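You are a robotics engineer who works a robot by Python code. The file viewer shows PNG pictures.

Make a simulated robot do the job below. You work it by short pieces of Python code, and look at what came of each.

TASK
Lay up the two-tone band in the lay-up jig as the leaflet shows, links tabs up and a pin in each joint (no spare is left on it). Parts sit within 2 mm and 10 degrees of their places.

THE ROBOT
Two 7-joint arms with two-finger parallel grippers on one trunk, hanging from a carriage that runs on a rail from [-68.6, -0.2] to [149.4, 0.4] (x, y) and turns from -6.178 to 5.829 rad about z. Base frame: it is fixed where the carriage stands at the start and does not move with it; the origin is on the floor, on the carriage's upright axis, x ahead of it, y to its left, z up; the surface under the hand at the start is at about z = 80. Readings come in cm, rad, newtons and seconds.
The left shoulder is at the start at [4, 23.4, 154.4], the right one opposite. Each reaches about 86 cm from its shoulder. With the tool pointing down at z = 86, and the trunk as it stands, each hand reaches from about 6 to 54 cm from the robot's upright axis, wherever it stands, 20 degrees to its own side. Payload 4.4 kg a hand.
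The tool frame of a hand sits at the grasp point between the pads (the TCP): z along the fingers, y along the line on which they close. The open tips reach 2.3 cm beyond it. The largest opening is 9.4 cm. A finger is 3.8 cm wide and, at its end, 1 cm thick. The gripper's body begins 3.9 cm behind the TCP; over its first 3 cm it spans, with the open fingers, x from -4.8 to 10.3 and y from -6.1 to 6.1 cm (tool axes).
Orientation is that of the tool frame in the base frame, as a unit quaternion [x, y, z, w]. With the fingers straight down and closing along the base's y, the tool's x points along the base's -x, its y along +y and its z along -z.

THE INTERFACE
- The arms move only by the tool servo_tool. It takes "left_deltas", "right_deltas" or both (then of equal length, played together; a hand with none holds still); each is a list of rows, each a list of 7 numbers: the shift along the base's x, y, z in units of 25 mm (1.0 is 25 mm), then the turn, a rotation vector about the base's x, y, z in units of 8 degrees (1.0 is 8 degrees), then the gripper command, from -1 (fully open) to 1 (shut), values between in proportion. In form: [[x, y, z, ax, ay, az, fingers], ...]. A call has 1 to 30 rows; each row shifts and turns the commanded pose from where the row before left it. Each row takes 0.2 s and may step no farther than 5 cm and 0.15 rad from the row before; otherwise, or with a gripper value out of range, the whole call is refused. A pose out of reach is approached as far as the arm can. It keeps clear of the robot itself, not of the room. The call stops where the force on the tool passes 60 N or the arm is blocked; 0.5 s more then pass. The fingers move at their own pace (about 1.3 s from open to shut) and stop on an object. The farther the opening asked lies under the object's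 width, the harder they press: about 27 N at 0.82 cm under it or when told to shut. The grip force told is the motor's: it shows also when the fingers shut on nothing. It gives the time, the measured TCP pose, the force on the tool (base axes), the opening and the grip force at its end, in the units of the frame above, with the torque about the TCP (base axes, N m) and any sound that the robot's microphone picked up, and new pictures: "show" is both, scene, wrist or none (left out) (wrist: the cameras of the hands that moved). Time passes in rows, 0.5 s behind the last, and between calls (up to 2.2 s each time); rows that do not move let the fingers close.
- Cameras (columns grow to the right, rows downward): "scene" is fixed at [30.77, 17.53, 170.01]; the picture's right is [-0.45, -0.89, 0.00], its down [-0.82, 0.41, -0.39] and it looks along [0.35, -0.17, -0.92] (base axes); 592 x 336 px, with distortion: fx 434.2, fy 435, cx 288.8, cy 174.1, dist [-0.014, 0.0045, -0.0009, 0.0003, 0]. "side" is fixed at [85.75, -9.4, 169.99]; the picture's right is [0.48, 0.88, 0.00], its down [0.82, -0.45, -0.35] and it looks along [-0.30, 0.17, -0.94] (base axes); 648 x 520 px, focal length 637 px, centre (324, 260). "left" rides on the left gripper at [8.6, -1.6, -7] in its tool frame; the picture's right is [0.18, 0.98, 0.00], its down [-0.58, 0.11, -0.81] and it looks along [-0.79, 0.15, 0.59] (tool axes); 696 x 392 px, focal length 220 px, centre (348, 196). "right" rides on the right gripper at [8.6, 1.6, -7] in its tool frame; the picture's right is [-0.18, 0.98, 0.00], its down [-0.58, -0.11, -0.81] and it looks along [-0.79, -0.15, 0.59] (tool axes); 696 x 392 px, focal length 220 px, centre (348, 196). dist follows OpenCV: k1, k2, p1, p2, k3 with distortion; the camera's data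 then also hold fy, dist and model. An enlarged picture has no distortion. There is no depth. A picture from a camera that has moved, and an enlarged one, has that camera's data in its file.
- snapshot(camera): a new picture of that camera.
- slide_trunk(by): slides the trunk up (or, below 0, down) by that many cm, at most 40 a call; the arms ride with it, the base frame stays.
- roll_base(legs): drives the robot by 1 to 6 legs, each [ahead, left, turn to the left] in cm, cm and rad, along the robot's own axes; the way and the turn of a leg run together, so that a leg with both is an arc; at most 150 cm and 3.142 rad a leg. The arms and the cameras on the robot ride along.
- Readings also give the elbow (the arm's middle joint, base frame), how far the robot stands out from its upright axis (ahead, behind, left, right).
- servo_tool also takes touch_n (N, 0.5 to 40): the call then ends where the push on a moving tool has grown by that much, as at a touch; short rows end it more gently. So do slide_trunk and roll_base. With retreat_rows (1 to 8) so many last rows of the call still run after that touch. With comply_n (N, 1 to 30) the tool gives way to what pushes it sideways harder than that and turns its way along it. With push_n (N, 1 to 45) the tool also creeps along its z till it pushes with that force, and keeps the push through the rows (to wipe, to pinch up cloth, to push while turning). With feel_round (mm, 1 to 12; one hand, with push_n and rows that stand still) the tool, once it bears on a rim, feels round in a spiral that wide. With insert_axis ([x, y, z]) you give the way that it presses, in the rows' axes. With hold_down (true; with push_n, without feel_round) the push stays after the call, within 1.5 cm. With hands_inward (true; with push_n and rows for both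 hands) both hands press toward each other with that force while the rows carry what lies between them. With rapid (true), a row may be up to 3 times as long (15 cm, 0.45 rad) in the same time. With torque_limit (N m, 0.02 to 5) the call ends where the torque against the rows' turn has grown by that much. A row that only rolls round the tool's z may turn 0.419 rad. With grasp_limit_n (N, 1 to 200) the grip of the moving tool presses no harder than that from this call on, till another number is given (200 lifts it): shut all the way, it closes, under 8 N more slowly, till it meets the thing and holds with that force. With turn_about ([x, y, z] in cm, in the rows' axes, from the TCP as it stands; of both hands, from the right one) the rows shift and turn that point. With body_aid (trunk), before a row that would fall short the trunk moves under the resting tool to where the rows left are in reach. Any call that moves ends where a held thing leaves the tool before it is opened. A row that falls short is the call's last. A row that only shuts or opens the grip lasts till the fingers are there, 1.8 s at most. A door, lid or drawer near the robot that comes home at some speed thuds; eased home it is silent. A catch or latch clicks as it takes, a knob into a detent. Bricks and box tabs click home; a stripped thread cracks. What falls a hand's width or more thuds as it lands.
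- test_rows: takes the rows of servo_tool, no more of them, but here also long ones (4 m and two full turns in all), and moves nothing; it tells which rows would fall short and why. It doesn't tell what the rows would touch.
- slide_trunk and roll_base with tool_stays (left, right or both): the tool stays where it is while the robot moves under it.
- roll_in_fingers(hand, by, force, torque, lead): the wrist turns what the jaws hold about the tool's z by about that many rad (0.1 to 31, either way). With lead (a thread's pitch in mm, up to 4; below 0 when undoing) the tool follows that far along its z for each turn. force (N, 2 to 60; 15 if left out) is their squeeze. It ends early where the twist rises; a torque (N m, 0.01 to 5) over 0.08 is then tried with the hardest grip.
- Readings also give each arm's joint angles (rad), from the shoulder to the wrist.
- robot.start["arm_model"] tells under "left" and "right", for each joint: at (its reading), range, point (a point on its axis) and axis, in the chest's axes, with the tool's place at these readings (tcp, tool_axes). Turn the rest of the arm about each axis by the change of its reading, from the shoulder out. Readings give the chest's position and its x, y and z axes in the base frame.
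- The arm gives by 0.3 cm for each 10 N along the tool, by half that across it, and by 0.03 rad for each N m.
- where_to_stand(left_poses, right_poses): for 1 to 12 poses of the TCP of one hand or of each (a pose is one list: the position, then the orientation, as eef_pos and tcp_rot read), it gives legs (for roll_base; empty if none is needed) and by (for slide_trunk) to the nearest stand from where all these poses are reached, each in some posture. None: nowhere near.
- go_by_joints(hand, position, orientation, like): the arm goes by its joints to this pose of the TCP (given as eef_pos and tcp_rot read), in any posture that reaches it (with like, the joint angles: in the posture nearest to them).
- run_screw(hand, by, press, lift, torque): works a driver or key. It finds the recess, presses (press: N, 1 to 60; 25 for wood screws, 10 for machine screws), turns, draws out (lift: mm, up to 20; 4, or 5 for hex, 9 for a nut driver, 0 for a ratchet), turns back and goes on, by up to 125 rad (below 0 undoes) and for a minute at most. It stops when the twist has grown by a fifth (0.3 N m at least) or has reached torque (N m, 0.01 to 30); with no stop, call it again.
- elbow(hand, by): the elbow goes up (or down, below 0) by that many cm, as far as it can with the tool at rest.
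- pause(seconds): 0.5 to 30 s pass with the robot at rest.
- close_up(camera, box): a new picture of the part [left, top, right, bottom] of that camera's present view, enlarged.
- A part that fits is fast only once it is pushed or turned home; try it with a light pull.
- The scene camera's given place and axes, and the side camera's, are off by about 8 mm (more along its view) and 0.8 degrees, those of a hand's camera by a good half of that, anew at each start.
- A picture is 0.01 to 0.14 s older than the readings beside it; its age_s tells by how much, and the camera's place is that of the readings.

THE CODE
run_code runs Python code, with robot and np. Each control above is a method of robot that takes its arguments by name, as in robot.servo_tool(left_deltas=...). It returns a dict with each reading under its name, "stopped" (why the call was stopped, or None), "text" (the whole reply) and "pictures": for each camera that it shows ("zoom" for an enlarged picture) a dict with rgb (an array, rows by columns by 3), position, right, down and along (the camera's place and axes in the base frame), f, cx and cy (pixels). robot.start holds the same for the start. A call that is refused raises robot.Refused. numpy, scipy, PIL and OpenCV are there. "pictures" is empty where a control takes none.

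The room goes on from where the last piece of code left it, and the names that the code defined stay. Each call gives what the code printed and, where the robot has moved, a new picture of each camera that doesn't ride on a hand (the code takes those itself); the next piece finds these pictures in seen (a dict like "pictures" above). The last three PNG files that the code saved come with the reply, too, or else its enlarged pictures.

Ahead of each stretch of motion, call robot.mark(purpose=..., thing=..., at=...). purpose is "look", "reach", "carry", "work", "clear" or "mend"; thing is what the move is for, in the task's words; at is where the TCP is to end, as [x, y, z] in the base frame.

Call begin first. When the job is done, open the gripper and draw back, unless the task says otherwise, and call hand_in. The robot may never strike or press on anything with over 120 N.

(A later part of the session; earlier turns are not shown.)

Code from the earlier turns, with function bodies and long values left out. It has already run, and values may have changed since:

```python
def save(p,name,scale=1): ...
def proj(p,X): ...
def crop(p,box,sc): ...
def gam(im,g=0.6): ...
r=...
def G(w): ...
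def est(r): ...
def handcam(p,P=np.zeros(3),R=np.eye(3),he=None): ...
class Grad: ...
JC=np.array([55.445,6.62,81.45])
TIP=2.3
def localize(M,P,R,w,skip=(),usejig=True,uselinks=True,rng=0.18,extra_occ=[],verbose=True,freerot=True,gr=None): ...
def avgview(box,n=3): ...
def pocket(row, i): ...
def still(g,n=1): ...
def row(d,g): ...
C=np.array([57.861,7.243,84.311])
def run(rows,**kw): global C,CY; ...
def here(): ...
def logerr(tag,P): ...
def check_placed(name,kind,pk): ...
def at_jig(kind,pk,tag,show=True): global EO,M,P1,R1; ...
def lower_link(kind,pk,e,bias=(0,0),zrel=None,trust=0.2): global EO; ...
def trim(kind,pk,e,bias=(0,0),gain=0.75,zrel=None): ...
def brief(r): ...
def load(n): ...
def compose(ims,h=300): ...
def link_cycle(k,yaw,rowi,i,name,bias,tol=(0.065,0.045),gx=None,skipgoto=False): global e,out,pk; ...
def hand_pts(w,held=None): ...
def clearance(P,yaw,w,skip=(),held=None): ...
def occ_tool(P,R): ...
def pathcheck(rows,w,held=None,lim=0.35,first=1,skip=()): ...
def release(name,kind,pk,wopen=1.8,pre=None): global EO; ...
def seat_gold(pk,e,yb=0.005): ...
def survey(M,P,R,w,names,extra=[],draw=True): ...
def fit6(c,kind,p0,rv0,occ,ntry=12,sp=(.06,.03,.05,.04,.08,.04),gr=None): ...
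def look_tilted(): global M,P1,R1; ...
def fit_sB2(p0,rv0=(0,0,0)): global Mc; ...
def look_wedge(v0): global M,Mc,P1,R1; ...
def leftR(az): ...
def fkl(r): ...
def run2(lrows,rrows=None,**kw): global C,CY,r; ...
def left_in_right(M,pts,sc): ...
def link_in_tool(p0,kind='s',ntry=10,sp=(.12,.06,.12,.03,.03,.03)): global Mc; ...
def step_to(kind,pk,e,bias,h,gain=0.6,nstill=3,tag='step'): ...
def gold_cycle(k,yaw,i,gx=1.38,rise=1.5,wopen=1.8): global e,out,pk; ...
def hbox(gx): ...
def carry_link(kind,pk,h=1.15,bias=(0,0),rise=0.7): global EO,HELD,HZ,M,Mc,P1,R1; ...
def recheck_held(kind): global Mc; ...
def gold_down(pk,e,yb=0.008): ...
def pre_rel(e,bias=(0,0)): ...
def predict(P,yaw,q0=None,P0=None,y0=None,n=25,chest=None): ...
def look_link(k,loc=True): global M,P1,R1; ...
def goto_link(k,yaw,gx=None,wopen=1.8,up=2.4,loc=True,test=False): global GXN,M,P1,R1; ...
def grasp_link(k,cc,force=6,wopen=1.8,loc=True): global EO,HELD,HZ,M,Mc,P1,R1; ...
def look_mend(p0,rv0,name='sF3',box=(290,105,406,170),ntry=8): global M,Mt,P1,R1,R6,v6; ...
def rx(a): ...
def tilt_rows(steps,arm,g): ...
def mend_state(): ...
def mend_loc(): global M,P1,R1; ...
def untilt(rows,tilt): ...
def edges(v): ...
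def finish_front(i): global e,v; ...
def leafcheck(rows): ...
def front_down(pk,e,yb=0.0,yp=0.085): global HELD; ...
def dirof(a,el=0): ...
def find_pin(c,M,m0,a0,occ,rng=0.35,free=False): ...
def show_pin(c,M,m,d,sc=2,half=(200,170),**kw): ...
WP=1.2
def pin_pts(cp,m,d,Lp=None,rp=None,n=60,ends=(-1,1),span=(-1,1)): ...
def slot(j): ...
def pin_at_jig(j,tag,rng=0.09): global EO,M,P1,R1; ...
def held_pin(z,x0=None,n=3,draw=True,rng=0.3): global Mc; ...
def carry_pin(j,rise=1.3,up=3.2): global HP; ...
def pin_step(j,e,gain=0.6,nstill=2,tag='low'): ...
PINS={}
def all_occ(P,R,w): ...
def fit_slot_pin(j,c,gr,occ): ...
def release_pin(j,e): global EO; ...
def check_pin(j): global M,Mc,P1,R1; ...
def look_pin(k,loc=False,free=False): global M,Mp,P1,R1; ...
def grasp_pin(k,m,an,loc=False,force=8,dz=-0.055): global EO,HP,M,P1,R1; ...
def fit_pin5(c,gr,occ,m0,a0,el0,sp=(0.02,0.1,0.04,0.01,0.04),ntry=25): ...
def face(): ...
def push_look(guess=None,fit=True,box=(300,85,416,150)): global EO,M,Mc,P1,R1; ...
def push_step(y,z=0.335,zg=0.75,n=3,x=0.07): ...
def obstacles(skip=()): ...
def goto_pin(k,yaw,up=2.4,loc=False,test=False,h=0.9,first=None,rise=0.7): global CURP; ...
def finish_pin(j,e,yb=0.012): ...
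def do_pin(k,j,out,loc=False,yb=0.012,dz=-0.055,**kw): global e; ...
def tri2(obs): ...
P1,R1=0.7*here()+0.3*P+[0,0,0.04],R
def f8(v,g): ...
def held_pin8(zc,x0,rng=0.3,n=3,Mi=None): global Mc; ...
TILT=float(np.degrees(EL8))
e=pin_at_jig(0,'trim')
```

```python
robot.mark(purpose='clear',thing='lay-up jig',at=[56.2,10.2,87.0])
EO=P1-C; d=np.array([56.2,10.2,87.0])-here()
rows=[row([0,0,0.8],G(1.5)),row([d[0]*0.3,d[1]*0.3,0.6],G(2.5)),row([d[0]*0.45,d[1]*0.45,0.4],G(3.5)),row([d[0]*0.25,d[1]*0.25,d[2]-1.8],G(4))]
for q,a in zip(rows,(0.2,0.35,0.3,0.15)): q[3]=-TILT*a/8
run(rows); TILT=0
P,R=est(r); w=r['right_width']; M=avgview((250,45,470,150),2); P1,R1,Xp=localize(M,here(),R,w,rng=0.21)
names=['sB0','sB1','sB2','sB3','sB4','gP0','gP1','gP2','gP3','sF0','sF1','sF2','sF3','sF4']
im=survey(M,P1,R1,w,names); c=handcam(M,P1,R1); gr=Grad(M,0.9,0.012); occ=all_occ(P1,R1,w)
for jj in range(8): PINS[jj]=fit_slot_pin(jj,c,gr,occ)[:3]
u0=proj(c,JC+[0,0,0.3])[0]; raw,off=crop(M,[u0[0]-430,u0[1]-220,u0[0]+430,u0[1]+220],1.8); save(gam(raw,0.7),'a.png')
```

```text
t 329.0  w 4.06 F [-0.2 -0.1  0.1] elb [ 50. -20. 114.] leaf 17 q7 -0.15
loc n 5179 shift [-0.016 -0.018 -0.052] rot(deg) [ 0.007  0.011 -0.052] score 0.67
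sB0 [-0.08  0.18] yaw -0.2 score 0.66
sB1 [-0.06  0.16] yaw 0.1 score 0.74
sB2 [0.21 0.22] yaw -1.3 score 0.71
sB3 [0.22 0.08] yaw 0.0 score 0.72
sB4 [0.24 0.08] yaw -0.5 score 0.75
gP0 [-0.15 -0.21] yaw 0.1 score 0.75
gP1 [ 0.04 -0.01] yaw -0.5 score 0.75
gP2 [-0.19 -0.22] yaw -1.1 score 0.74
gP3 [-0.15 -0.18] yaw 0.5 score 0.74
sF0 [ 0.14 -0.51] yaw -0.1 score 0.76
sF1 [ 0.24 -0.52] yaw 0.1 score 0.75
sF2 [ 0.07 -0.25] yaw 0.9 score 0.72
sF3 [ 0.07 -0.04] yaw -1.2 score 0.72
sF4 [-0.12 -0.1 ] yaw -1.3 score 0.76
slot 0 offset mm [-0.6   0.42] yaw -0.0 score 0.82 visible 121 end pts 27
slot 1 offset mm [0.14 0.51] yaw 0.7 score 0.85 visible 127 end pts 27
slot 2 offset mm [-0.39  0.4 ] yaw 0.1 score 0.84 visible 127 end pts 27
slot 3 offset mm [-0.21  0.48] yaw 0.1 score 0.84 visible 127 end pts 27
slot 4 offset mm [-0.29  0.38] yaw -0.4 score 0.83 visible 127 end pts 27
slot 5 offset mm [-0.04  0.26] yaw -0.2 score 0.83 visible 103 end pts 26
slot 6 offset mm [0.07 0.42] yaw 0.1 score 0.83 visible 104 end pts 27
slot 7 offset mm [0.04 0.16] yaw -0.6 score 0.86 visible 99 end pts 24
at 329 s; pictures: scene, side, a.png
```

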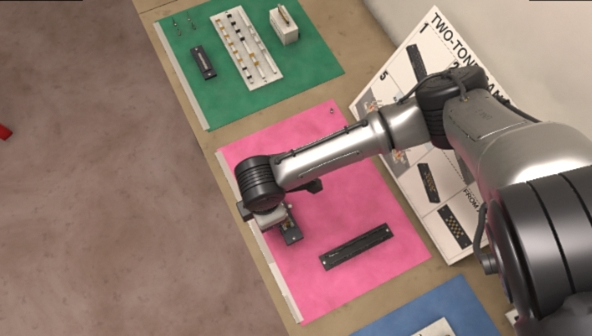

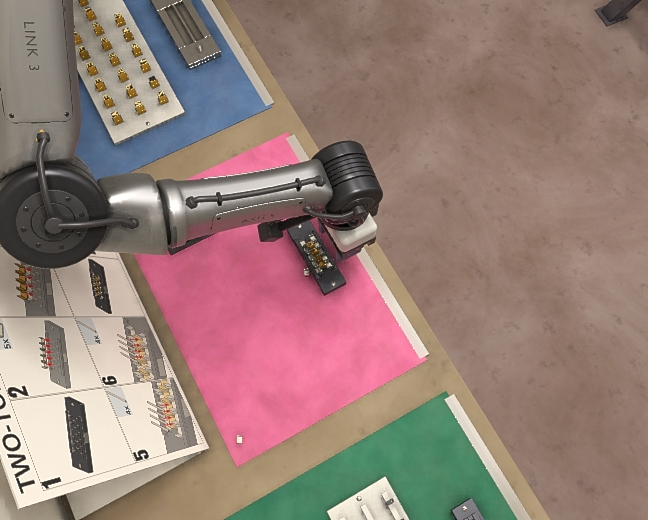

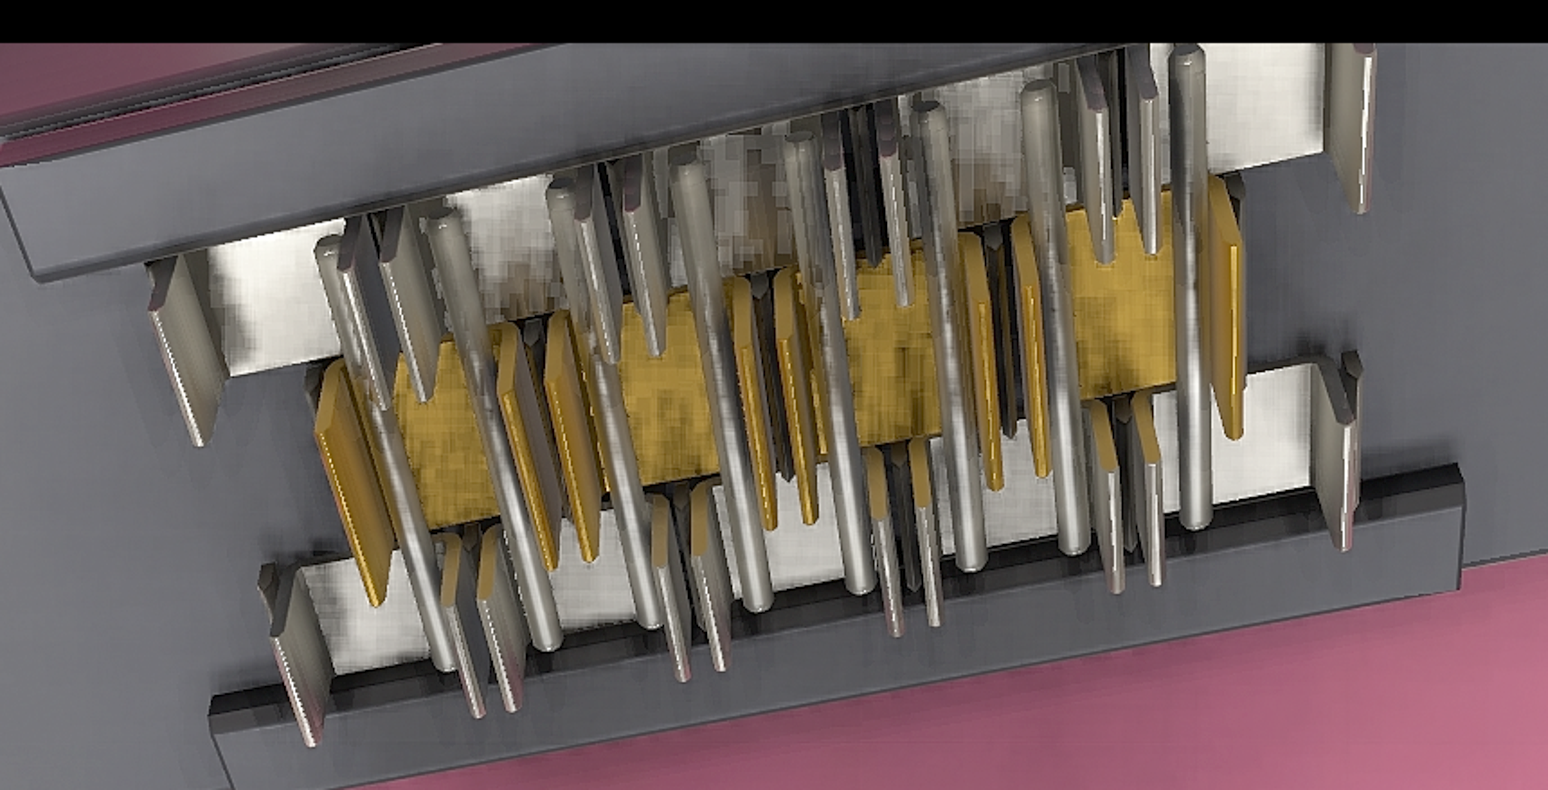

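```python
tgt=np.array([50.0,15.0,101.0]); d=tgt-here(); fr=[0.1,0.18,0.22,0.22,0.18,0.1]
rr=[row(d*f,-1) for f in fr]; lr=[[0,0,0,0,0,0,-1] for f in fr]
print(robot.test_rows(right_deltas=rr)['text'])
robot.mark(purpose='clear',thing='lay-up jig',at=tgt.tolist())
r=robot.servo_tool(right_deltas=rr,left_deltas=lr); print(r['stopped'],r['right_eef_pos'],r['right_width'],r['left_width'],r['right_elbow'])
z=robot.close_up(camera='side',box=[262,210,370,297])['pictures']['zoom']['rgb']; save(gam(z,0.8),'a.png',1.5)
z=robot.close_up(camera='side',box=[0,170,170,340])['pictures']['zoom']['rgb']; save(np.rot90(z,-1).copy(),'b.png',1.6)
```

```text
every row is in reach
None [49.92, 15.08, 100.92] 9.39 9.37 [52.15, -17.49, 115.42]
at 331 s; pictures: scene, side, a.png, b.png
```

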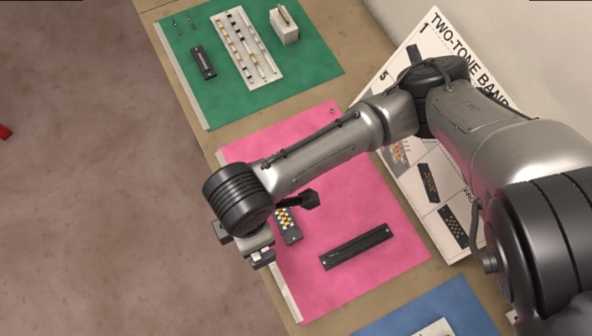

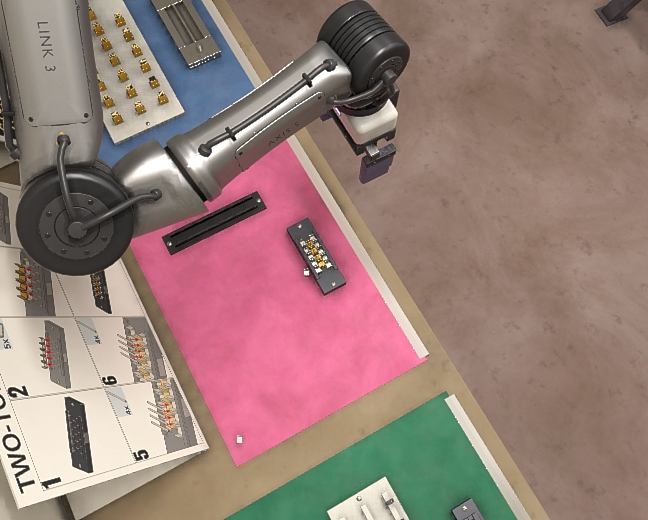

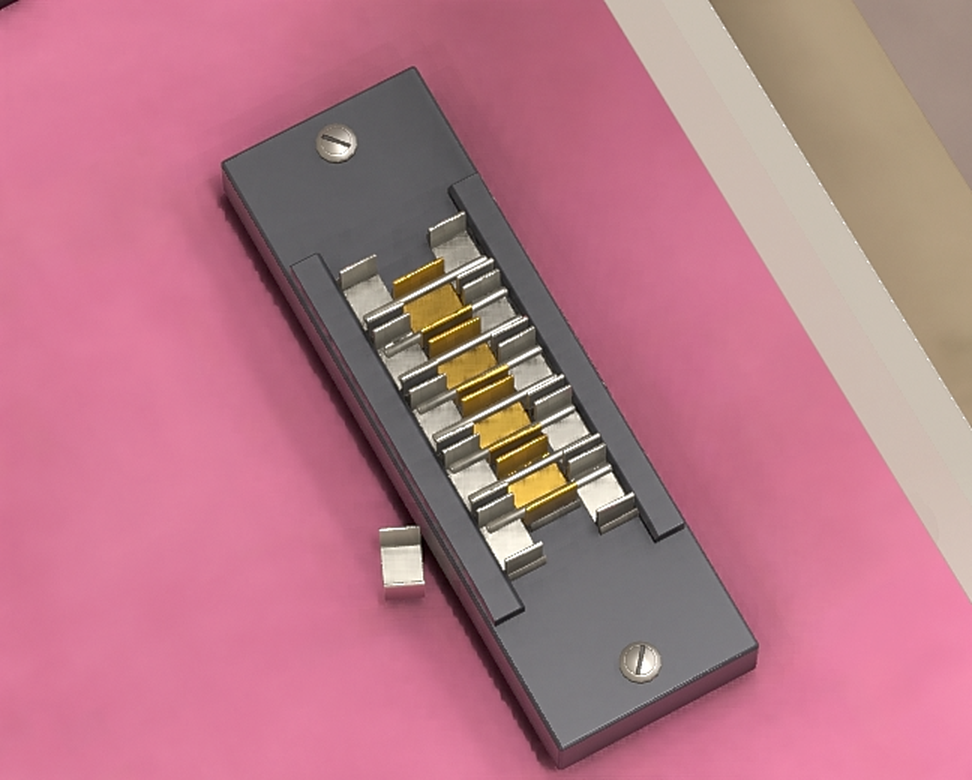

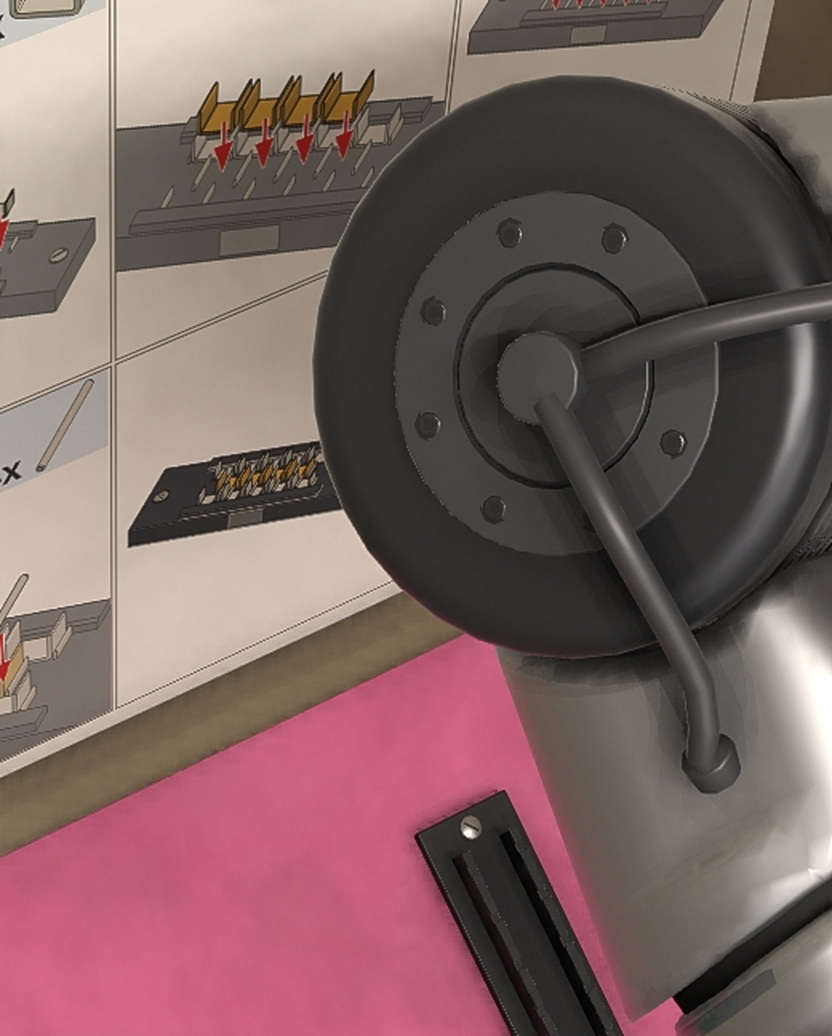

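Request:
hand_in()

```text
Handed in.
```

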